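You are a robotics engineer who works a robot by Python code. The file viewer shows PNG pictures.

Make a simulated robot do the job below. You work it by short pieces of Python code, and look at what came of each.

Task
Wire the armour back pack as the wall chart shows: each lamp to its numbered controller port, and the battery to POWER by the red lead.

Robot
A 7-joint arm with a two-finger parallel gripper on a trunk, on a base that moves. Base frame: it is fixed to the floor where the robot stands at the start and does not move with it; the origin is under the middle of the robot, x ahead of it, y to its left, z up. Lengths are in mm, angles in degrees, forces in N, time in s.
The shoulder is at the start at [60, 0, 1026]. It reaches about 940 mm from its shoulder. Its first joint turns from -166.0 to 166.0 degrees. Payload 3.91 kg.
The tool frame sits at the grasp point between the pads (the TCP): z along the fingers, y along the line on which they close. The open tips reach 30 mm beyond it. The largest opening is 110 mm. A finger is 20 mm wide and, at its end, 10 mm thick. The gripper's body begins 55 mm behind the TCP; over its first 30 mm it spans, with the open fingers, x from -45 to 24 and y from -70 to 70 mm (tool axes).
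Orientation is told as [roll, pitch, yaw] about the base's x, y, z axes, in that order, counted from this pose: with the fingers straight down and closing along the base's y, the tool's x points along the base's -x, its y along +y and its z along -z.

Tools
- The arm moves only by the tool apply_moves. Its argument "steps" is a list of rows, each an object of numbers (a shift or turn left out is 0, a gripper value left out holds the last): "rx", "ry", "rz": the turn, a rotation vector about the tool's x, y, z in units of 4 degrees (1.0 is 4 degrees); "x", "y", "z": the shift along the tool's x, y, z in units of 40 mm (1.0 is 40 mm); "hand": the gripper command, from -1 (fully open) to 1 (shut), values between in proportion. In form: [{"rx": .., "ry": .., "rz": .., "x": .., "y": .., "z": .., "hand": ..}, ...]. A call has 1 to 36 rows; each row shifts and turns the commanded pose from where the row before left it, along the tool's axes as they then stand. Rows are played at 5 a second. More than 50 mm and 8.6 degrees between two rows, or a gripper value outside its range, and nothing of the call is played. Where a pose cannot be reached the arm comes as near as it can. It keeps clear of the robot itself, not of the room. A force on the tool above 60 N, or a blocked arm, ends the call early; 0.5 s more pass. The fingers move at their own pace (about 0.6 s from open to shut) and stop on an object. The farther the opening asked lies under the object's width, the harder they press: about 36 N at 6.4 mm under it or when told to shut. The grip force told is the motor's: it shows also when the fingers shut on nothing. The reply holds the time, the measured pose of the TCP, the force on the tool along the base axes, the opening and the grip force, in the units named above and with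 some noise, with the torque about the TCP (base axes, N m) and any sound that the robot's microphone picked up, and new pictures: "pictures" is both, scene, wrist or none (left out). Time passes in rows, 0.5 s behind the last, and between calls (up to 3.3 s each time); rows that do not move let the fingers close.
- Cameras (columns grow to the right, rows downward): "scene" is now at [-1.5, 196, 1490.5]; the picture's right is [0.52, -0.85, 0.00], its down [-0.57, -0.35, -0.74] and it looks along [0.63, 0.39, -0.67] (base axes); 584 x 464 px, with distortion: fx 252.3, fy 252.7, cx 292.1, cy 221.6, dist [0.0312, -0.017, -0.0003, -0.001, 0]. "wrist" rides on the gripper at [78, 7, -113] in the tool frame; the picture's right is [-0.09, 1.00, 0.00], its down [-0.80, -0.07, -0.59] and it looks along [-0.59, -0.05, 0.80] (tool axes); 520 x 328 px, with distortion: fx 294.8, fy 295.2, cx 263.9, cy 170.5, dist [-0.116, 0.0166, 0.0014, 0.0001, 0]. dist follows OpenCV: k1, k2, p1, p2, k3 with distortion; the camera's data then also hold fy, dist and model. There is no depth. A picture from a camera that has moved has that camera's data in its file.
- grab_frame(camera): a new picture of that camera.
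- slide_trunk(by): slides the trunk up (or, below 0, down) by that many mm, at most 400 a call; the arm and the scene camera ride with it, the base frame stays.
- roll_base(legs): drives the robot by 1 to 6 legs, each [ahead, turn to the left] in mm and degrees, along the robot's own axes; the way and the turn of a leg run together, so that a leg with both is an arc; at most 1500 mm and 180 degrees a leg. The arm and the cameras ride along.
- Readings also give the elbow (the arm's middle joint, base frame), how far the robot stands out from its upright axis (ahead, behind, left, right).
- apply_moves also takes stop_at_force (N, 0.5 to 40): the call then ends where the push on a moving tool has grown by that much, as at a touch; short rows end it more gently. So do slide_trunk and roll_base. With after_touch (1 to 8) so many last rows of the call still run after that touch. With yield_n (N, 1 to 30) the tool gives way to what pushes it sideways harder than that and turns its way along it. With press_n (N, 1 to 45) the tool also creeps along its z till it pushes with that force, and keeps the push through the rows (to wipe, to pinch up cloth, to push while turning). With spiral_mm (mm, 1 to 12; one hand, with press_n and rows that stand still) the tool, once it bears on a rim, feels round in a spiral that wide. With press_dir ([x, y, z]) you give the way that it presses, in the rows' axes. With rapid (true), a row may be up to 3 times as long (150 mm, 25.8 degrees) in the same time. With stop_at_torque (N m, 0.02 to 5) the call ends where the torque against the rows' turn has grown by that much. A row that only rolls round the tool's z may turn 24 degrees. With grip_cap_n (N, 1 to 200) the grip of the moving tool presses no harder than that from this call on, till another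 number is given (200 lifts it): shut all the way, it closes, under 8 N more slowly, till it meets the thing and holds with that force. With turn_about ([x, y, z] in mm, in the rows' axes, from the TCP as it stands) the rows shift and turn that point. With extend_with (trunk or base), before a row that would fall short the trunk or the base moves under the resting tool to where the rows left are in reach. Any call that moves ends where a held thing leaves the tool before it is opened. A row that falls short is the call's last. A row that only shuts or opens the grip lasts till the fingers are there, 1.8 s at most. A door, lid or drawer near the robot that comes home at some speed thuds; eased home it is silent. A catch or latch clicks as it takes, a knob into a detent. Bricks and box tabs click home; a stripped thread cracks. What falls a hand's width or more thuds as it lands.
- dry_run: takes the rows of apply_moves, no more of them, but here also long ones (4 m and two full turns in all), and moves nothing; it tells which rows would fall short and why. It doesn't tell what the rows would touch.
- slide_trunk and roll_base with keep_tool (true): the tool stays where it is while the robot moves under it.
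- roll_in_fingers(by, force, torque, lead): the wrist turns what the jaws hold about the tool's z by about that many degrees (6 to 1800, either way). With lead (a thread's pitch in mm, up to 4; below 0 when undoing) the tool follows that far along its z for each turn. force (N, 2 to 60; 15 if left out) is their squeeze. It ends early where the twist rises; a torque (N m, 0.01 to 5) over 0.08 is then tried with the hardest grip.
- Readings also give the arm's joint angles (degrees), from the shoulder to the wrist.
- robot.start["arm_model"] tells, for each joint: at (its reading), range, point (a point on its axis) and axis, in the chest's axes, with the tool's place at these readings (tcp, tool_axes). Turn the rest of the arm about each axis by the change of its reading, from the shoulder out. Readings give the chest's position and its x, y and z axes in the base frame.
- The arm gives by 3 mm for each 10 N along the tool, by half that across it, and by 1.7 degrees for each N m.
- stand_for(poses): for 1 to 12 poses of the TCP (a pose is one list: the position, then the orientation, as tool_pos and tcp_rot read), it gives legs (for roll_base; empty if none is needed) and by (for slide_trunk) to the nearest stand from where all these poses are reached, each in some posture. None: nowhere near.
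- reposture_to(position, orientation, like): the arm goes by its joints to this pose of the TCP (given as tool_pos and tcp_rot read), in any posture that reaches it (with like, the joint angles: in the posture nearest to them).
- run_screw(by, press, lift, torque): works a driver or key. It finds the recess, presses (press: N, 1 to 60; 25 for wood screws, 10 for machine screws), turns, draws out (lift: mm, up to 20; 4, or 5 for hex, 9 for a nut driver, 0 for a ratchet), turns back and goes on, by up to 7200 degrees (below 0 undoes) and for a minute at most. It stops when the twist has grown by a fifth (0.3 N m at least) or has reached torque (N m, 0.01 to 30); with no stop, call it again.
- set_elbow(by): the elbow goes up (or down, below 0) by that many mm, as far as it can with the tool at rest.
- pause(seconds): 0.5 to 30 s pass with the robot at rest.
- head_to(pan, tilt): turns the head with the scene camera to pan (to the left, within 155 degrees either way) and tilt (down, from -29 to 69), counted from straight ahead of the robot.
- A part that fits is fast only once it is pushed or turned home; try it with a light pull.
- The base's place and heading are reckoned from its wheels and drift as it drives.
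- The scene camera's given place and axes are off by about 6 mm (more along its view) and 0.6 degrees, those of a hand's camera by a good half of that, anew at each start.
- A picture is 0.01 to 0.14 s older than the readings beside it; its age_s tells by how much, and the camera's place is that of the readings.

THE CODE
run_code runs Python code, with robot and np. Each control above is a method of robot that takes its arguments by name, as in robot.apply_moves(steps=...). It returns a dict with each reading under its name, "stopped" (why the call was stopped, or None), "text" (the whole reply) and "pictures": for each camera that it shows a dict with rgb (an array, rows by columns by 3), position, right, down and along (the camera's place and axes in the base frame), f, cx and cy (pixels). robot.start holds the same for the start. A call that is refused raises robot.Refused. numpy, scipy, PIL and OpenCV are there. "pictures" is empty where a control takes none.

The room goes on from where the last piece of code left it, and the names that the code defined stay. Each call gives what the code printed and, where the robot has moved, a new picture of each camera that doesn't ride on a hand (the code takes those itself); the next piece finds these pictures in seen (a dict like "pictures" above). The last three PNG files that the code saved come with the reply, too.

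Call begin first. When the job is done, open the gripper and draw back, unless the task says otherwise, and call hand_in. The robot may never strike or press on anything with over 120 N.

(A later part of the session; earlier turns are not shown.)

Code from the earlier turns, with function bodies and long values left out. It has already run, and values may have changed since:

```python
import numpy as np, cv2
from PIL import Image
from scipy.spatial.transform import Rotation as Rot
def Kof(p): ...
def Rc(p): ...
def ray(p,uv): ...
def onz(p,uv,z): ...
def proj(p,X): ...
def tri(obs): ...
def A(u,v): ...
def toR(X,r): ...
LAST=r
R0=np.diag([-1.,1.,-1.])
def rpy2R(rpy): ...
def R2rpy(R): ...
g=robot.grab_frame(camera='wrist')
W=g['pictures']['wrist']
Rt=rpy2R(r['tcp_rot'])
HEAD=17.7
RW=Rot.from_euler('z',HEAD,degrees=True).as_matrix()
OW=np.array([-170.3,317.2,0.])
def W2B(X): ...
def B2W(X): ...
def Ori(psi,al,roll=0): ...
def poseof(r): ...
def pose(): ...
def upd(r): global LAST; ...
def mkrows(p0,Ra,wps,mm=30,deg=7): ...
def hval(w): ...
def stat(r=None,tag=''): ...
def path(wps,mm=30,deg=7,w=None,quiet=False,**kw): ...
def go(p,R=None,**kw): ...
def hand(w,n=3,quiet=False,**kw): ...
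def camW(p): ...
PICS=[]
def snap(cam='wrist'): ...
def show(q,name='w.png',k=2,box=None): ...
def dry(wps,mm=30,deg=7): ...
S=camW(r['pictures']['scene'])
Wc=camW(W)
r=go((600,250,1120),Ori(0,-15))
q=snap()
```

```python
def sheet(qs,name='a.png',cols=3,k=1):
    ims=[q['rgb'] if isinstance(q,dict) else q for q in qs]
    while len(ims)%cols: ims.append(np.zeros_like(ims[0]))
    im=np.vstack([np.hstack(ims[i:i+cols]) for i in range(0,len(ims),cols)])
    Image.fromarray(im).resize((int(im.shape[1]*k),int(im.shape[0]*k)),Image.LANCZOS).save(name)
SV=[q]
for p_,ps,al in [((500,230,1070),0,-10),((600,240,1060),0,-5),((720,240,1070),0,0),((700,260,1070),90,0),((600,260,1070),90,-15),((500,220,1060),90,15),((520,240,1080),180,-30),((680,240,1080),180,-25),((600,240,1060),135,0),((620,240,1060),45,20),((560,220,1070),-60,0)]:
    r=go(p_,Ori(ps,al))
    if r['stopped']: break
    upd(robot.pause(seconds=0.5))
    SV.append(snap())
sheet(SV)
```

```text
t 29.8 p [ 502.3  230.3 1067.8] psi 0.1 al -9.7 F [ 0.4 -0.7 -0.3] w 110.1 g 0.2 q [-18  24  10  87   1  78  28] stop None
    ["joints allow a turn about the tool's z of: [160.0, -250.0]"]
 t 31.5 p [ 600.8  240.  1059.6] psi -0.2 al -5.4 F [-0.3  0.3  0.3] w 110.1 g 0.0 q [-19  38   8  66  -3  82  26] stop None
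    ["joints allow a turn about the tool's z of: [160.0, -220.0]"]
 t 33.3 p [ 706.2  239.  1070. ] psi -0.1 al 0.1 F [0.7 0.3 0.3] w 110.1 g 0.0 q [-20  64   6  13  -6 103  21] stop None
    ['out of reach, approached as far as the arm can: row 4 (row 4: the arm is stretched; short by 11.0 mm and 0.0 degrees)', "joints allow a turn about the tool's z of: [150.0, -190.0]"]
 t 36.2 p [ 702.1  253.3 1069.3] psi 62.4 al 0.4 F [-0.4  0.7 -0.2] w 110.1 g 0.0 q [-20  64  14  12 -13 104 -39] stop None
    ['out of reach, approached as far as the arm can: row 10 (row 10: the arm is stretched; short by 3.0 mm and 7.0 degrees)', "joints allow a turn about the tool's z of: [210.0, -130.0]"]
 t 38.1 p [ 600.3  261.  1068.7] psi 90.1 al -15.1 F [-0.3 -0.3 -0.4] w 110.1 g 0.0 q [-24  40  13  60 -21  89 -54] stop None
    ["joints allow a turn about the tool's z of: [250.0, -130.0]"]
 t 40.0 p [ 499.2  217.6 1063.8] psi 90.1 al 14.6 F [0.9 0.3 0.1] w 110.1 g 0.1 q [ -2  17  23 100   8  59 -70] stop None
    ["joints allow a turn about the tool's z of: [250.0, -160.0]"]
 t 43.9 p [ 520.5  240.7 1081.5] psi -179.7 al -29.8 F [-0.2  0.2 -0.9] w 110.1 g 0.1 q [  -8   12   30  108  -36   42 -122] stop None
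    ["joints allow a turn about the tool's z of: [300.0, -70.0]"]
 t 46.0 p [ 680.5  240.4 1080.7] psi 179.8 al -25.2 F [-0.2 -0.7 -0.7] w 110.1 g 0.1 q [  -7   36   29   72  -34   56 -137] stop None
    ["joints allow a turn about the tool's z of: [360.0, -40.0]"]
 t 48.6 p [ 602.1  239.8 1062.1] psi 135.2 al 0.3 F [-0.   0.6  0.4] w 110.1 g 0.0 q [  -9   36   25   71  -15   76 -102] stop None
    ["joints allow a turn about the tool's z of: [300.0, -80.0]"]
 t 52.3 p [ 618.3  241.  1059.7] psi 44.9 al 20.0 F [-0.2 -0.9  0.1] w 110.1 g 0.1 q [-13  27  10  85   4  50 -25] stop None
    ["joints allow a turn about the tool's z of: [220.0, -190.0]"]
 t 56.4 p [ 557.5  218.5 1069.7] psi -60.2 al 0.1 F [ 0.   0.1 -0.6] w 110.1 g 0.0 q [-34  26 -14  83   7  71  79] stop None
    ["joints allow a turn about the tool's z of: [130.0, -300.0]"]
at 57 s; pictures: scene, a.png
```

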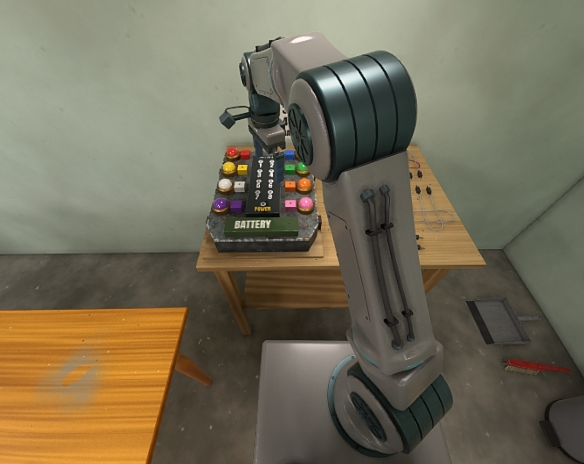

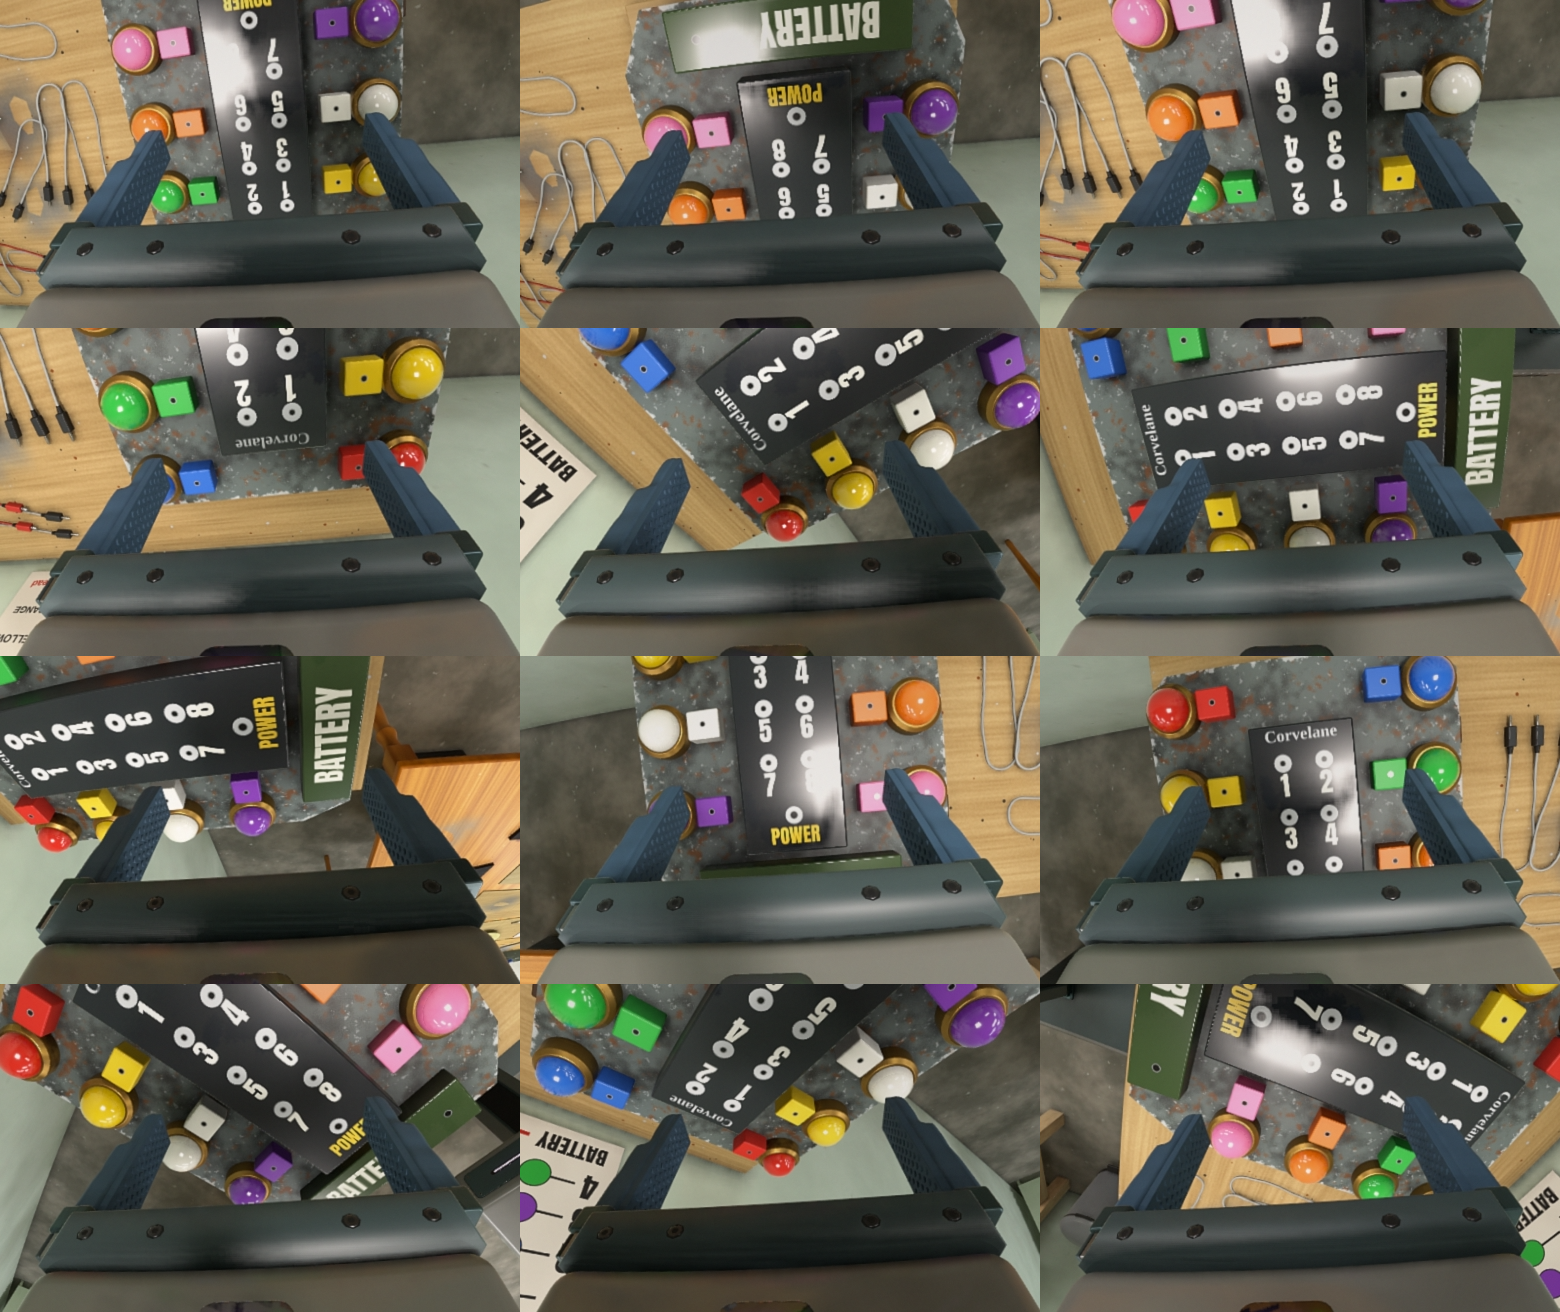

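```python
from scipy.optimize import least_squares
pk={0:dict(pink=(173,43),orange=(188,124),green=(202,194),purple=(332,23),white=(336,108),yellow=(338,182),P=(249,20),p7=(274,71),p5=(279,120),p3=(283,165),p1=(287,205),p6=(243,124),p4=(249,168),p2=(254,208)),
1:dict(pink=(712,133),orange=(728,210),white=(882,197),P=(796,116),p7=(821,165),p8=(781,169),p5=(824,210)),
2:dict(pink=(1191,8),orange=(1218,113),green=(1239,189),white=(1403,93),yellow=(1399,179),p7=(1327,46),p8=(1278,53),p5=(1331,108),p6=(1286,113),p3=(1335,161),p4=(1294,165),p1=(1339,204),p2=(1300,208)),
3:dict(green=(174,399),yellow=(364,378),blue=(197,479),red=(358,467),p1=(291,412),p2=(246,416),p3=(287,348),p4=(237,355)),
4:dict(blue=(644,369),red=(760,498),yellow=(831,459),white=(916,411),purple=(1007,362),p1=(777,422),p2=(750,385),p3=(828,389),p4=(803,348),p5=(885,355)),
5:dict(blue=(1096,358),green=(1184,340),yellow=(1220,513),white=(1305,505),purple=(1393,497),p2=(1172,415),p4=(1227,408),p6=(1285,401),p8=(1345,394),p3=(1235,452),p5=(1291,446),p7=(1348,439),P=(1406,412)),
6:dict(P=(242,726),p8=(175,713),p6=(114,719),p4=(62,730),p7=(187,751),p5=(132,758),p3=(84,767),p1=(41,774),purple=(245,792),yellow=(94,805)),
7:dict(white=(702,723),orange=(869,706),purple=(712,812),P=(793,814),p7=(768,759),p5=(763,708),p6=(804,704)),
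8:dict(red=(1212,702),blue=(1383,681),yellow=(1224,792),green=(1390,774),orange=(1395,860),p1=(1283,763),p2=(1324,758),p3=(1289,817),p4=(1329,813),p5=(1295,867),p6=(1333,864)),
9:dict(red=(30,1013),yellow=(121,1071),white=(203,1123),purple=(273,1168),pink=(398,1050),bat=(448,1113),p1=(126,996),p3=(184,1038),p4=(211,995),p5=(237,1075),p6=(265,1038),p7=(283,1109),p8=(313,1077),P=(338,1126)),
10:dict(green=(636,1026),blue=(610,1089),red=(748,1146),yellow=(795,1106),white=(857,1053),p2=(694,1087),p1=(732,1105),p4=(723,1049),p3=(764,1071),p5=(802,1030),p6=(761,999)),
11:dict(bat=(1156,1067),pink=(1244,1102),orange=(1327,1133),green=(1398,1160),yellow=(1504,1018),P=(1261,1016),p7=(1331,1019),p5=(1386,1045),p3=(1436,1071),p1=(1479,1094),p6=(1365,1085))}
def darkc(im,uv,rad=3.0):
    g=im.astype(float).max(2) ; k=6
    x0,y0=int(round(uv[0])),int(round(uv[1]))
    pad=cv2.copyMakeBorder(g,12,12,12,12,cv2.BORDER_REPLICATE)
    sub=cv2.resize(pad[y0+4:y0+21,x0+4:x0+21],None,fx=k,fy=k,interpolation=cv2.INTER_CUBIC)
    d=cv2.GaussianBlur(sub,(0,0),1.3*k)-cv2.GaussianBlur(sub,(0,0),2.6*k)
    yy,xx=np.mgrid[:d.shape[0],:d.shape[1]];X=(xx+.5)/k-.5+x0-8;Y=(yy+.5)/k-.5+y0-8
    d=np.where((X-uv[0])**2+(Y-uv[1])**2<rad**2,d,1e9);i=np.unravel_index(d.argmin(),d.shape)
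    return np.array([X[i],Y[i]]),d[i]
OBS=[]
for i,dct in pk.items():
    for n,(a,b) in dct.items():
        uv,sc=darkc(SV[i]['rgb'],(a-520*(i%3),b-328*(i//3)))
        if sc<-4: OBS.append((i,n,uv))
names=sorted(set(o[1] for o in OBS))
X0={n:tri([(SV[i],uv) for i,m,uv in OBS if m==n])[0] for n in names}
def corr(q,c):
    q2=dict(q);R=Rc(q);Rn=R@Rot.from_rotvec(np.radians(c[3:6])).as_matrix()
    q2['position']=q['position']+R@c[:3];q2['right'],q2['down'],q2['along']=Rn.T
    return q2
def res(x,prior=True):
    c=x[:6];X=x[6:6+3*len(names)].reshape(-1,3);e=x[6+3*len(names):].reshape(-1,6)
    qs=[corr(q,c+e[i]) for i,q in enumerate(SV)]
    out=[(proj(qs[i],X[names.index(n)])[0]-uv)/0.3 for i,n,uv in OBS]
    out=np.concatenate(out)
    if not prior: return out*0.3
    return np.concatenate([out,c[:3]/4,c[3:]/0.5,(e/np.array([.4,.4,.4,.08,.08,.08])).ravel()])
x0=np.concatenate([np.zeros(6),np.array([X0[n] for n in names]).ravel(),np.zeros(6*len(SV))])
print('rms0',np.sqrt((res(x0,False)**2).mean()))
f=least_squares(res,x0,loss='soft_l1')
print('rms',np.sqrt((res(f.x,False)**2).mean()),f.x[:6]);print(f.x[6+3*len(names):].reshape(-1,6))
SOCK={n:f.x[6+3*i:9+3*i] for i,n in enumerate(names)}
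for n in names: print(n,SOCK[n],X0[n])
CAL=f.x[:6].copy()
for q in SV: print(q['tool'][1].T@(q['position']-q['tool'][0]),q['age_s'])
```

```text
rms0 1.7930153429026292
rms 0.23595145274849963 [ 2.17 -2.83 -0.85  0.03 -0.34 -0.15]
[[ 0.42  0.08  0.56 -0.02  0.09  0.03]
 [-0.14 -0.06 -0.45  0.   -0.01 -0.03]
 [-0.26  0.34 -0.17 -0.06 -0.02 -0.02]
 [-0.04 -0.37 -0.05  0.04  0.   -0.02]
 [ 0.14 -0.07  1.   -0.01  0.02 -0.03]
 [-0.21 -0.37 -0.89  0.09 -0.05 -0.03]
 [ 0.21  0.05  0.12 -0.01  0.01  0.07]
 [-0.17  0.31  0.11 -0.07 -0.05  0.03]
 [ 0.09  0.09 -0.16 -0.01  0.01 -0.  ]
 [-0.03 -0.44  0.26  0.04 -0.04  0.04]
 [-0.12 -0.    0.22  0.02  0.01 -0.05]
 [ 0.24  0.26 -0.54  0.    0.03  0.03]]
P [513.87 239.89 944.16] [515.05 240.06 951.28]
bat [444.81 163.03 941.28] [448.91 165.51 950.89]
blue [781.83 165.99 935.91] [777.09 169.52 945.99]
green [697.33 163.46 934.82] [696.87 164.71 939.56]
orange [611.53 161.84 936.28] [610.46 163.32 942.93]
p1 [714.27 263.67 944.7 ] [712.54 263.04 950.98]
p2 [715.23 225.61 944.55] [713.97 226.3  950.94]
p3 [664.19 262.48 944.67] [663.55 262.25 950.71]
p4 [665.17 224.43 944.56] [664.79 225.29 950.23]
p5 [614.08 261.32 944.39] [613.73 261.1  950.17]
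p6 [615.02 223.2  944.39] [614.16 223.77 950.85]
p7 [564.   260.08 944.44] [564.15 259.62 951.51]
p8 [564.94 222.19 944.36] [565.61 223.42 950.41]
pink [526.31 159.92 936.71] [528.02 161.92 944.74]
purple [522.29 320.38 936.49] [523.2  320.36 941.06]
red [777.67 326.04 937.12] [771.31 320.92 951.78]
white [607.59 322.36 936.5 ] [607.63 321.2  942.66]
yellow [692.85 324.36 936.42] [691.48 322.76 942.94]
[  77.18    8.61 -113.85] 0.107
[  77.55    8.11 -113.81] 0.109
[  79.04    7.23 -112.75] 0.134
[  77.22    8.32 -114.47] 0.112
[  78.34    7.   -115.94] 0.112
[  77.04    6.66 -114.78] 0.116
[  78.28    7.09 -115.33] 0.127
[  80.05    5.38 -115.5 ] 0.108
[  79.91    5.8  -113.58] 0.131
[  78.05    6.65 -114.2 ] 0.119
[  79.41    7.08 -113.56] 0.135
[  79.38    7.9  -112.61] 0.115
at 57 s; pictures: none, as the robot has not moved
```

```python
for i in range(6):
    r=upd(robot.pause(seconds=0.5));q=camW(robot.grab_frame(camera='wrist')['pictures']['wrist']);p_,R_=pose()
    print(p_,r['tcp_rot'],q['position'],R_.T@(q['position']-p_),r['chest position'],r['joint angles'])
r=go((520,-100,1060),Ori(0,-10))
for i in range(4):
    r=upd(robot.pause(seconds=0.5));q=camW(robot.grab_frame(camera='wrist')['pictures']['wrist']);p_,R_=pose()
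    print(p_,r['tcp_rot'],q['position'],R_.T@(q['position']-p_),r['chest position'],r['joint angles'])
q=snap();show(q)
```

```text
[ 558.33  218.07 1069.8 ] [0.3, -0.2, -42.4] [ 525.27  290.77 1182.2 ] [  79.11    8.16 -112.64] [-170.6, 316.0, 1026.6] [-33.8, 26.6, -14.3, 82.7, 6.6, 71.3, 78.8]
[ 558.33  218.07 1069.8 ] [0.3, -0.2, -42.4] [ 525.27  290.77 1182.2 ] [  79.11    8.16 -112.64] [-170.6, 316.0, 1026.6] [-33.8, 26.6, -14.3, 82.7, 6.6, 71.3, 78.8]
[ 558.33  218.07 1069.8 ] [0.3, -0.2, -42.4] [ 525.27  290.77 1182.2 ] [  79.11    8.16 -112.64] [-170.6, 316.0, 1026.6] [-33.8, 26.6, -14.3, 82.7, 6.6, 71.3, 78.8]
[ 558.33  218.07 1069.8 ] [0.3, -0.2, -42.4] [ 525.27  290.77 1182.2 ] [  79.11    8.16 -112.64] [-170.6, 316.0, 1026.6] [-33.8, 26.6, -14.3, 82.7, 6.6, 71.3, 78.8]
[ 558.33  218.07 1069.8 ] [0.3, -0.2, -42.4] [ 525.27  290.77 1182.2 ] [  79.11    8.16 -112.64] [-170.6, 316.0, 1026.6] [-33.8, 26.6, -14.3, 82.7, 6.6, 71.3, 78.8]
[ 558.33  218.07 1069.8 ] [0.3, -0.2, -42.4] [ 525.27  290.77 1182.2 ] [  79.11    8.16 -112.64] [-170.6, 316.0, 1026.6] [-33.8, 26.6, -14.3, 82.7, 6.6, 71.3, 78.8]
 t 63.3 p [ 519.4  -98.  1060.3] psi -0.1 al -10.2 F [-0.5  0.4  0. ] w 110.1 g 0.0 q [  2  21 -12  93   2  76 -14] stop None
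    ["joints allow a turn about the tool's z of: [240.0, -170.0]"]
[ 519.44  -98.17 1060.3 ] [0.0, 10.2, 17.5] [ 463.48  -89.66 1186.2 ] [  77.4     8.32 -114.  ] [-170.6, 315.9, 1026.6] [1.7, 21.2, -12.1, 92.7, 2.0, 76.5, -14.0]
[ 519.44  -98.17 1060.2 ] [0.0, 10.2, 17.5] [ 463.45  -89.75 1186.2 ] [  77.45    8.23 -114.09] [-170.6, 315.9, 1026.6] [1.7, 21.2, -12.1, 92.7, 2.0, 76.5, -14.0]
[ 519.44  -98.17 1060.2 ] [0.0, 10.2, 17.5] [ 463.48  -89.66 1186.2 ] [  77.42    8.32 -114.09] [-170.6, 315.9, 1026.6] [1.7, 21.2, -12.1, 92.7, 2.0, 76.5, -14.0]
[ 519.44  -98.17 1060.2 ] [0.0, 10.2, 17.5] [ 463.48  -89.66 1186.2 ] [  77.42    8.32 -114.09] [-170.6, 315.9, 1026.6] [1.7, 21.2, -12.1, 92.7, 2.0, 76.5, -14.0]
at 65 s; pictures: scene, w.png
```

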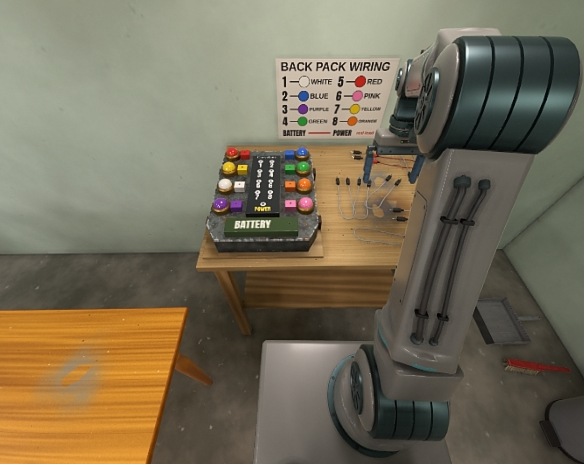

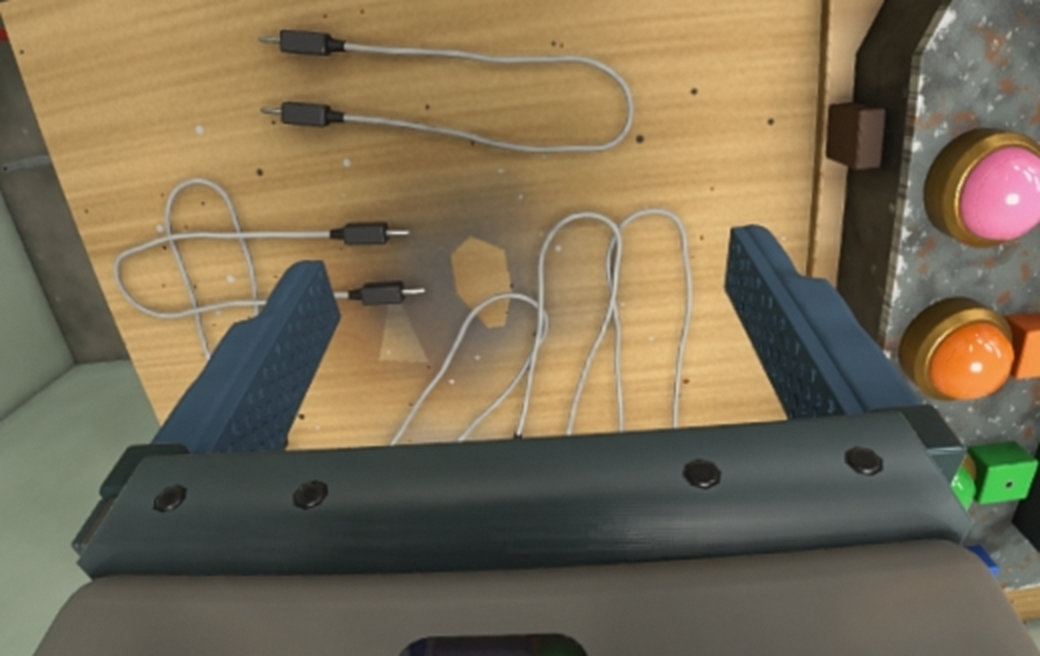

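```python
Ms=np.array([q['tool'][1].T@(q['position']-q['tool'][0]) for q in SV]);Mr=Rot.from_matrix([q['tool'][1].T@Rc(q) for q in SV])
print(Ms.mean(0),Mr.mean().as_matrix());print(np.degrees((Mr.mean().inv()*Mr).as_rotvec()))
SVo=SV
def fromtool(q):
    q2=dict(q);p_,R_=q['tool'];q2['position']=p_+R_@Ms.mean(0);q2['right'],q2['down'],q2['along']=(R_@Mr.mean().as_matrix()).T;return q2
SV=[fromtool(q) for q in SVo]
f2=least_squares(res,x0,loss='soft_l1')
print(f.cost,f2.cost,f2.x[:6]);print(f2.x[6+3*len(names):].reshape(-1,6))
print({n:(f2.x[6+3*i:9+3*i]-SOCK[n]).round(1) for i,n in enumerate(names)})
SV=SVo
```

```text
[  78.45    7.15 -114.2 ] [[-0.09 -0.8  -0.59]
 [ 1.   -0.07 -0.05]
 [ 0.   -0.59  0.8 ]]
[[ 0.03 -0.01  0.03]
 [ 0.01 -0.09 -0.04]
 [-0.05  0.19  0.14]
 [-0.13 -0.07 -0.02]
 [ 0.15 -0.04  0.16]
 [ 0.03  0.18  0.05]
 [-0.04  0.14 -0.02]
 [ 0.21 -0.07 -0.12]
 [-0.06 -0.16  0.  ]
 [-0.06  0.03  0.03]
 [-0.1  -0.09 -0.11]
 [ 0.01 -0.   -0.1 ]]
52.68405247862016 64.97934166770129 [ 2.24 -2.94 -0.82  0.06 -0.37 -0.2 ]
[[ 0.9   0.27  1.68 -0.07  0.1   0.06]
 [-0.31  0.26 -0.1  -0.05 -0.05 -0.04]
 [-0.27 -0.26  0.3   0.01 -0.01  0.03]
 [-0.01  0.37  0.17 -0.11  0.   -0.02]
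 [ 0.24 -0.09 -0.46  0.03  0.02  0.07]
 [ 0.27 -0.03 -0.46  0.02  0.05 -0.02]
 [ 0.57  0.32 -0.12 -0.05  0.04 -0.  ]
 [-0.94 -0.12 -0.98  0.06 -0.15 -0.02]
 [-0.45 -0.01 -0.07 -0.   -0.13 -0.  ]
 [ 0.29 -0.01  0.5  -0.    0.05  0.07]
 [-0.79 -0.47 -0.08  0.1  -0.03 -0.12]
 [ 0.19 -0.25  0.26  0.04  0.01 -0.03]]
{'P': array([-0.2, -1. ,  0.4]), 'bat': array([-0.6, -1.1, -0. ]), 'blue': array([-1.2, -0.4,  1. ]), 'green': array([-0.9, -0.6,  0.9]), 'orange': array([-0.5, -0.8,  0.6]), 'p1': array([-0.9, -0.9,  0.6]), 'p2': array([-0.9, -0.8,  0.7]), 'p3': array([-0.7, -1. ,  0.6]), 'p4': array([-0.7, -0.8,  0.6]), 'p5': array([-0.5, -1. ,  0.5]), 'p6': array([-0.5, -0.9,  0.6]), 'p7': array([-0.4, -1. ,  0.4]), 'p8': array([-0.3, -0.9,  0.5]), 'pink': array([-0.4, -1. ,  0.4]), 'purple': array([-0.2, -1.3,  0.4]), 'red': array([-1.1, -1. ,  0.6]), 'white': array([-0.5, -1.2,  0.4]), 'yellow': array([-0.8, -1.1,  0.6])}
at 65 s; pictures: none, as the robot has not moved
```

```python
MP=Ms.mean(0);MR=Mr.mean().as_matrix()
def snap(cam='wrist'):
    q=camW(robot.grab_frame(camera=cam)['pictures'][cam]);q['cam']=cam;q['tool']=pose();q['id']=len(PICS);q['w']=LAST['gripper_width']
    if cam=='wrist':
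        R=Rc(q)@MR.T;q['T']=(q['position']-R@MP,R);q=corr(q,CAL)
    PICS.append(q);return q
LV=[snap()]
for p_,ps,al in [((470,-60,1010),0,-10),((600,-40,1010),0,-10),((600,-220,1010),0,-10),((480,-220,1010),0,-10),((690,-200,1010),0,10),((690,-60,1010),0,10)]:
    r=go(p_,Ori(ps,al),quiet=True)
    if r['stopped']: break
    upd(robot.pause(seconds=0.5))
    LV.append(snap())
stat()
sheet(LV)
# mask of gripper (open)
def gmask(w=110):
    m=np.ones((328,520),np.uint8)
    cv2.fillPoly(m,[np.array([(0,328),(0,300),(33,272),(48,235),(72,218),(112,158),(145,127),(166,127),(174,160),(146,223),(388,206),(358,143),(360,110),(385,110),(415,137),(455,198),(485,222),(492,265),(520,300),(520,328)])],0)
    return m
def ortho(q,z,xr,yr,s=1.0,mask=True):
    xs=np.arange(xr[1],xr[0],-s);ys=np.arange(yr[1],yr[0],-s)
    X,Y=np.meshgrid(xs,ys,indexing='ij');P=np.stack([X,Y,np.full_like(X,z)],-1).reshape(-1,3).astype(float)
    c=(P-q['position'])@Rc(q);x=c[:,0]/c[:,2];y=c[:,1]/c[:,2];r2=x*x+y*y;k=q['dist']
    fr=1+k[0]*r2+k[1]*r2**2;u=q['f']*(x*fr+2*k[2]*x*y+k[3]*(r2+2*x*x))+q['cx'];v=q['fy']*(y*fr+k[2]*(r2+2*y*y)+2*k[3]*x*y)+q['cy']
    bad=(c[:,2]<1)|(r2>2.2);u[bad]=-9;v[bad]=-9
    u=u.reshape(X.shape).astype('f');v=v.reshape(X.shape).astype('f')
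    im=cv2.remap(q['rgb'],u,v,cv2.INTER_CUBIC)
    m0=gmask() if (mask and q['cam']=='wrist') else np.ones(q['rgb'].shape[:2],np.uint8)
    m=cv2.remap(m0,u,v,cv2.INTER_NEAREST)
    return im,m,c[:,2].reshape(X.shape)
for z in np.arange(838,856,2.):
    o=[ortho(q,z,(380,900),(-350,40),1.) for q in LV];sc=[]
    hp=[cv2.GaussianBlur(a[0][:,:,1].astype('f'),(0,0),1)-cv2.GaussianBlur(a[0][:,:,1].astype('f'),(0,0),4) for a in o]
    ms=[cv2.erode(a[1]*((a[0][:,:,0].astype(int)-a[0][:,:,2])>50).astype(np.uint8),np.ones((13,13)))>0 for a in o]
    for i in range(len(o)):
        for j in range(i):
            m=ms[i]&ms[j]
            if m.sum()>5000: sc.append(np.corrcoef(hp[i][m],hp[j][m])[0,1])
    print(z,np.mean(sc))
```

```text
t 77.4 p [ 688.   -59.5 1009.9] psi 0.3 al 10.0 F [ 0.4  1.2 -0.5] w 110.1 g 0.0 q [  0  37  -9  76   8  58 -10] stop None
    ['mean force: [0.09, 0.11, 0.29]']
838.0 0.8185846194610871
840.0 0.7675595705648653
842.0 0.6371060877439407
844.0 0.5066123652784073
846.0 0.3893273989415738
848.0 0.30112922461172753
850.0 0.2450164110291815
852.0 0.24036551463482778
854.0 0.21143954765591255
at 77 s; pictures: scene, a.png
```

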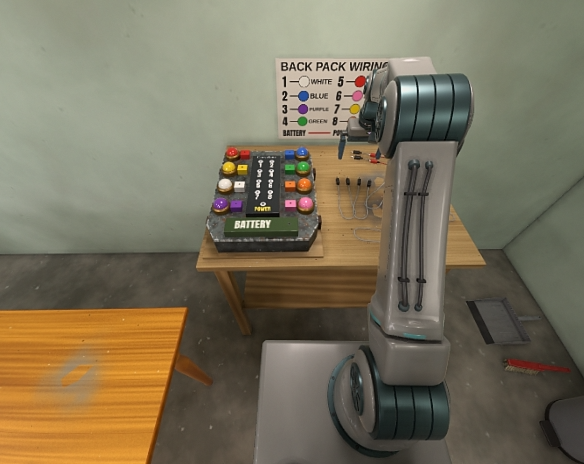

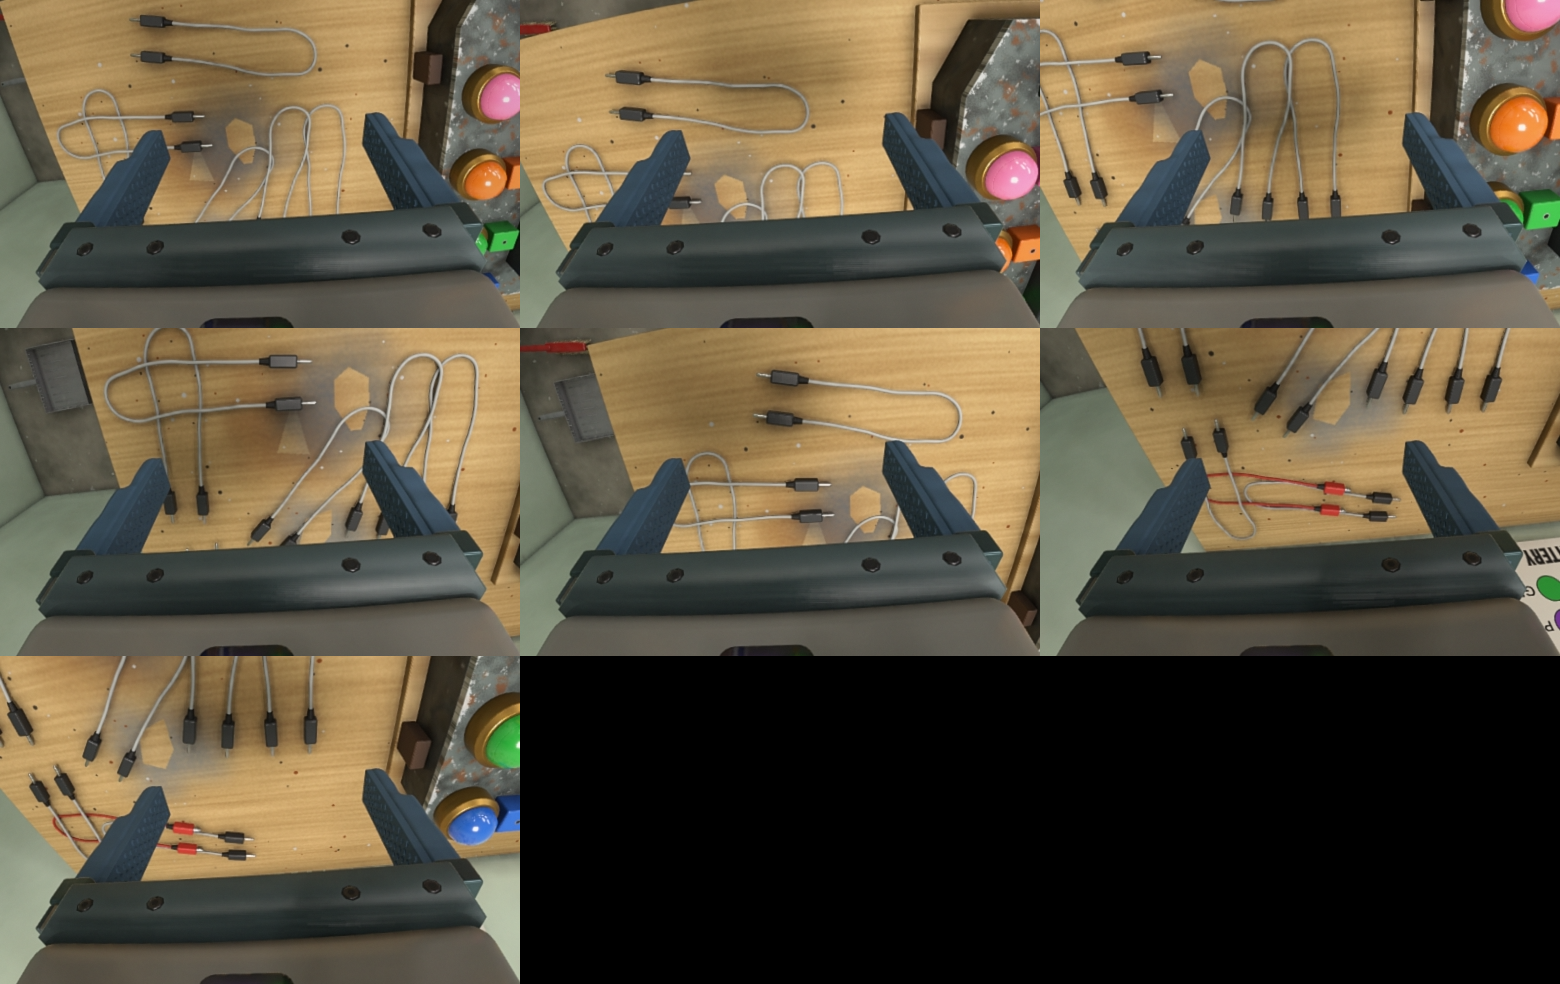

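```python
for z in np.arange(833,841,1.):
    o=[ortho(q,z,(380,900),(-350,40),1.) for q in LV];sc=[]
    hp=[cv2.GaussianBlur(a[0][:,:,1].astype('f'),(0,0),1)-cv2.GaussianBlur(a[0][:,:,1].astype('f'),(0,0),4) for a in o]
    ms=[cv2.erode(a[1]*((a[0][:,:,0].astype(int)-a[0][:,:,2])>50).astype(np.uint8),np.ones((13,13)))>0 for a in o]
    for i in range(len(o)):
        for j in range(i):
            m=ms[i]&ms[j]
            if m.sum()>5000: sc.append(np.corrcoef(hp[i][m],hp[j][m])[0,1])
    print(z,np.mean(sc))
def grid(im,xr,yr,s,step=50):
    im=im.copy()
    for x in range(int(np.ceil(xr[0]/step)*step),int(xr[1])+1,step):
        v=int(round((xr[1]-x)/s));cv2.putText(im,str(x),(2,v-2),0,0.4,(0,255,255),1)
        for y in range(int(np.ceil(yr[0]/step)*step),int(yr[1])+1,step):
            u=int(round((yr[1]-y)/s));cv2.drawMarker(im,(u,v),(0,255,255),0,7,1)
    for y in range(int(np.ceil(yr[0]/step)*step),int(yr[1])+1,step):
        u=int(round((yr[1]-y)/s));cv2.putText(im,str(y),(u+2,12),0,0.4,(0,255,255),1)
    return im
def mosaic(qs,z,xr,yr,s,name='a.png',step=50):
    best=None
    for q in qs:
        im,m,d=ortho(q,z,xr,yr,s)
        xs=np.arange(xr[1],xr[0],-s);ys=np.arange(yr[1],yr[0],-s);X,Y=np.meshgrid(xs,ys,indexing='ij')
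        dd=np.sqrt((X-q['position'][0])**2+(Y-q['position'][1])**2+0.3*(q['position'][2]-z)**2);dd[m==0]=1e9
        if best is None: best=dd;out=im.copy();out[m==0]=0
        else: k=dd<best;out[k]=im[k];best=np.minimum(best,dd)
    Image.fromarray(grid(out,xr,yr,s,step)).save(name);return out
mosaic(LV,843,(340,960),(-400,150),0.5);
```

```text
833.0 0.5987504248694734
834.0 0.6660187775520305
835.0 0.7273171530897744
836.0 0.7800942220419262
837.0 0.8140821006087275
838.0 0.8185846194610871
839.0 0.8049374197306394
840.0 0.7675595705648653
at 77 s; pictures: a.png
```

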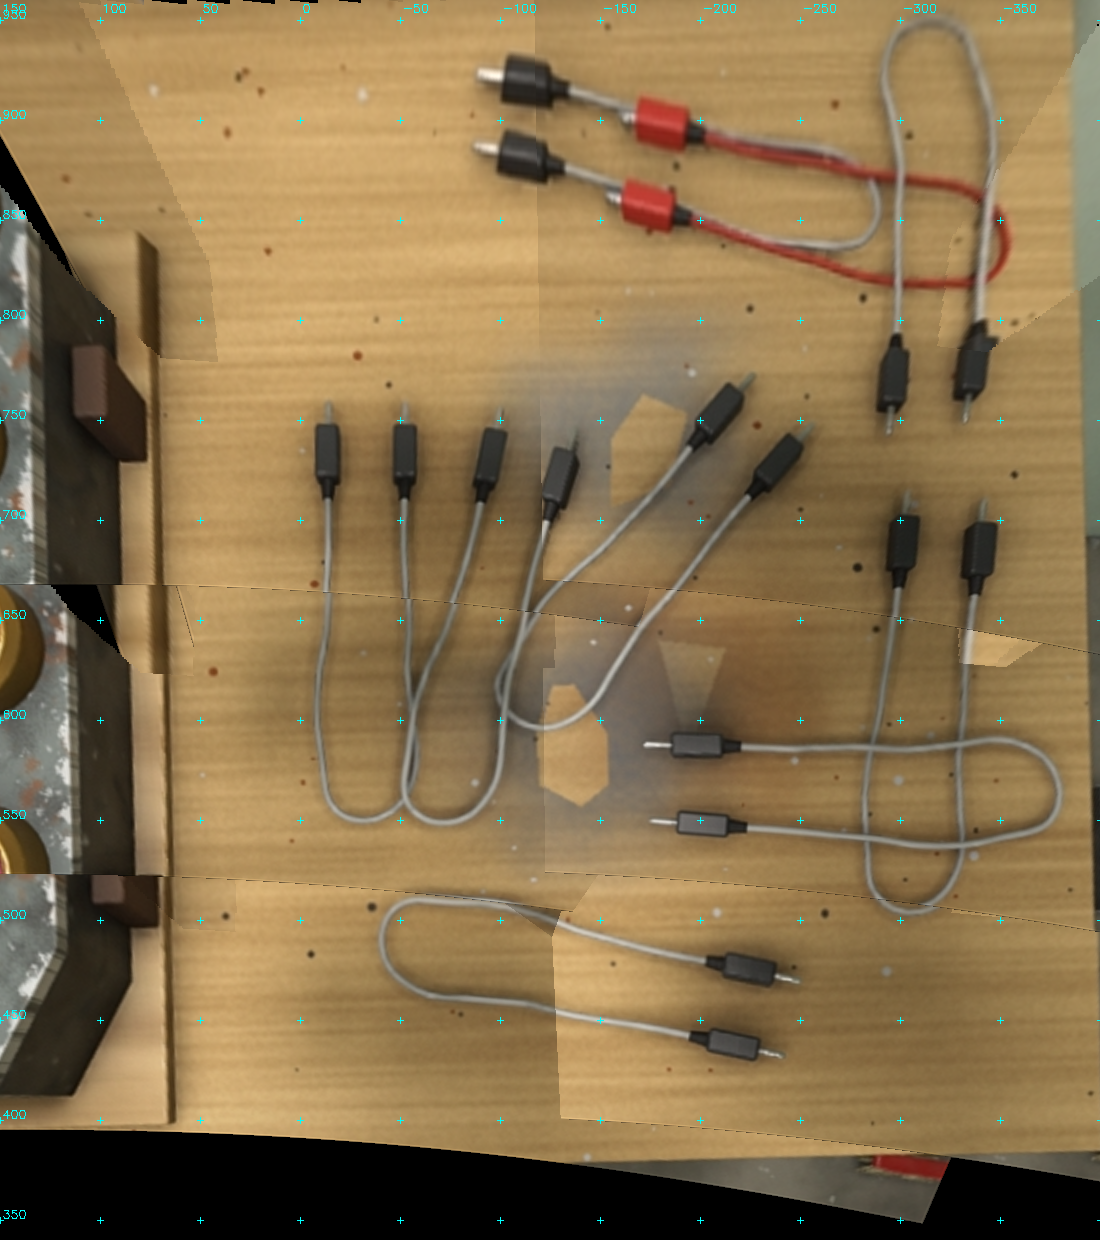

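```python
ZT=837.7
r=path([((500,0,1150),Ori(30,0)),((330,200,1330),Ori(80,0))],w=12)
r=upd(robot.head_to(pan=8,tilt=20))
upd(robot.pause(seconds=0.5))
qs=snap('scene');qw=snap()
p_,R_=qw['T']
im=cv2.resize(qs['rgb'],None,fx=4,fy=4,interpolation=cv2.INTER_CUBIC)
for pt in [(0,0,0),(0,0,30),(10,0,30),(-10,0,30),(-45,0,-55),(24,0,-55),(78,7,-113),(0,0,-205)]:
    uv=proj(qs,p_+R_@np.array(pt))[0];cv2.circle(im,tuple(int(a) for a in (uv+.5)*4),3,(255,0,0),-1)
c=(proj(qs,p_+R_@np.array((0,0,-80)))[0]*4).astype(int)
Image.fromarray(im[max(0,c[1]-550):c[1]+450,c[0]-500:c[0]+500]).save('a.png')
show(qw)
```

```text
t 82.4 p [ 330.4  199.4 1324.9] psi 80.2 al -0.1 F [-0.1  0.6 -0.8] w 12.0 g 0.0 q [-20  -5  15  81   1 104 -45] stop None
    ["joints allow a turn about the tool's z of: [220.0, -130.0]"]
at 84 s; pictures: scene, a.png, w.png
```

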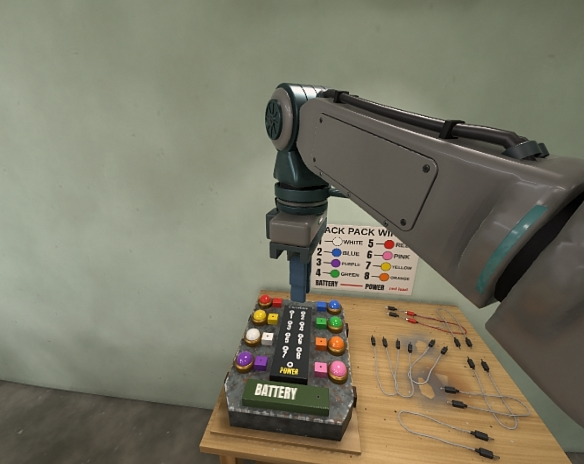

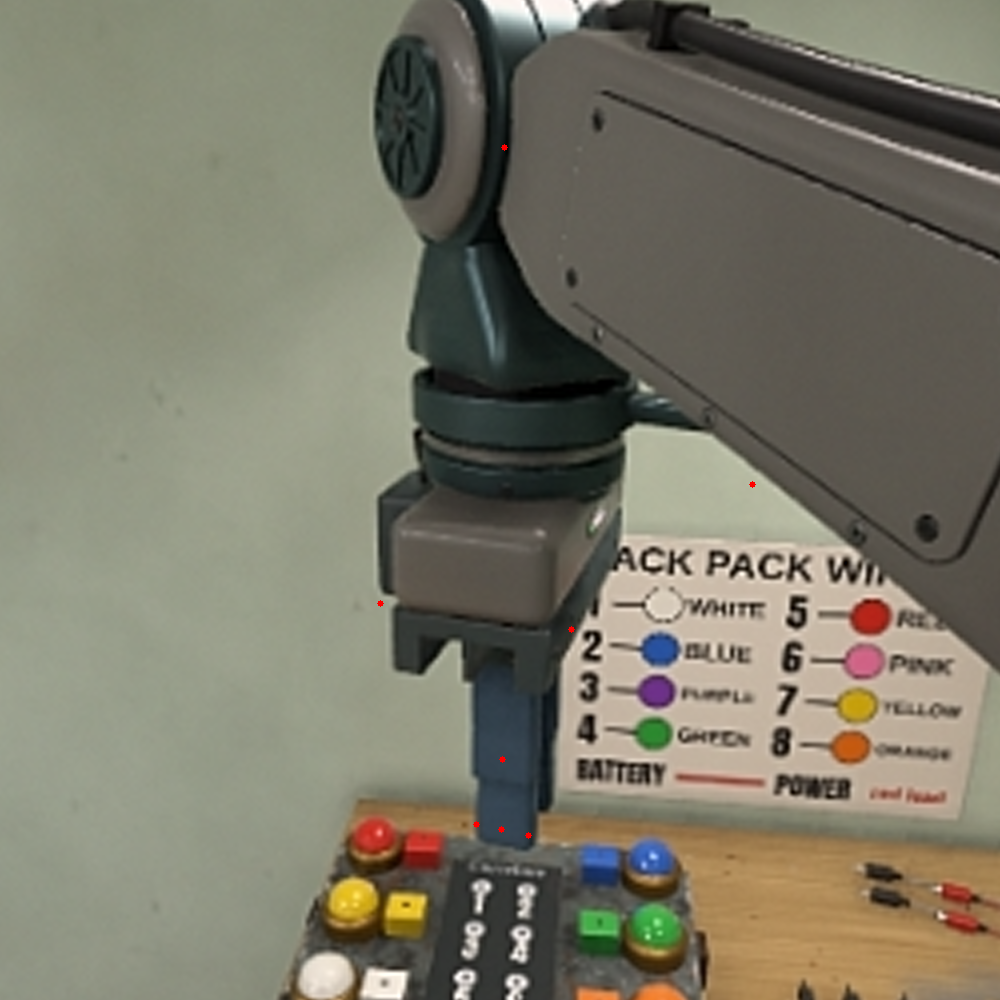

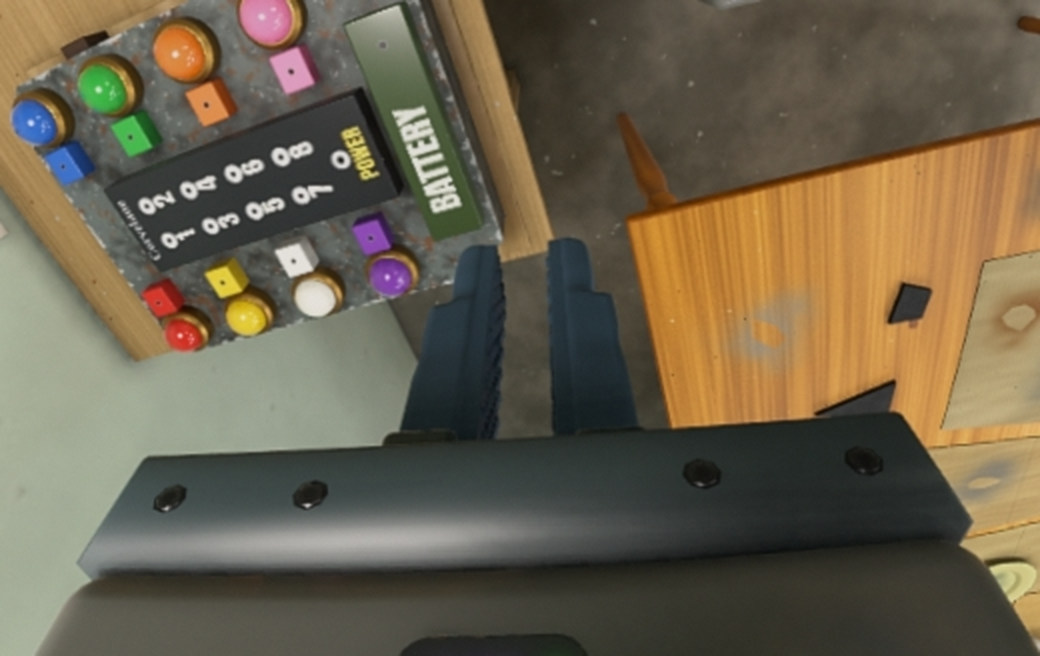

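```python
p_,R_=qw['T']
for pt in [(10,-6,30),(10,6,30),(10,-16,30),(10,16,30)]: print(pt,proj(qw,p_+R_@np.array(pt))[0])
p_,R_=LV[0]['T']
for pt in [(10,-55,30),(10,55,30),(-10,-55,30),(-10,55,30)]: print(pt,proj(LV[0],p_+R_@np.array(pt))[0])
a=cv2.resize(qw['rgb'][100:170,210:320],None,fx=8,fy=8,interpolation=cv2.INTER_CUBIC)
Image.fromarray(a).save('b.png')
upd(robot.head_to(pan=0,tilt=48))
wp=[((500,50,1150),Ori(130,-20)),((660,-100,1000),Ori(175,-45))]
print(dry(wp))
r=path(wp,w=50)
r=go((690,-110,920),Ori(172,-45));upd(robot.pause(seconds=0.5));q1=snap()
r=go((700,-60,920),Ori(150,-35));upd(robot.pause(seconds=0.5));q2=snap()
r=go((660,-130,920),Ori(172,-55));upd(robot.pause(seconds=0.5));q3=snap()
sheet([q1,q2,q3],cols=2,k=1.5)
```

```text
(10, -6, 30) [248.74 120.2 ]
(10, 6, 30) [270.96 118.46]
(10, -16, 30) [230.4 121.7]
(10, 16, 30) [289.61 117.05]
(10, -55, 30) [161.4  127.75]
(10, 55, 30) [362.41 112.02]
(-10, -55, 30) [170.93 157.52]
(-10, 55, 30) [358.99 143.96]
every row is in reach
 t 90.2 p [ 658.8 -100.8 1000.9] psi 174.7 al -44.8 F [-0.   0.2  0.6] w 49.9 g 0.1 q [  22   24   14  111  -27    2 -160] stop None
    ["joints allow a turn about the tool's z of: [360.0, -60.0]"]
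 t 92.2 p [ 686.4 -109.8  921.6] psi 172.0 al -45.2 F [ 0.6 -0.1  1. ] w 49.9 g 0.0 q [   5   35   -7  107  -34   -8 -146] stop None
    ["joints allow a turn about the tool's z of: [360.0, -130.0]"]
 t 93.9 p [699.4 -61.1 920. ] psi 150.0 al -34.9 F [-0.4  0.8 -0.4] w 49.9 g 0.1 q [ -15   39  -20   97  -17   16 -133] stop None
    ["joints allow a turn about the tool's z of: [360.0, -70.0]"]
 t 95.9 p [ 660.3 -128.7  917.9] psi 172.1 al -55.1 F [ 0.1 -0.1 -0.1] w 49.9 g 0.1 q [  -9   37  -28  117  -28  -31 -145] stop None
    ["joints allow a turn about the tool's z of: [360.0, -120.0]"]
at 96 s; pictures: scene, b.png, a.png
```

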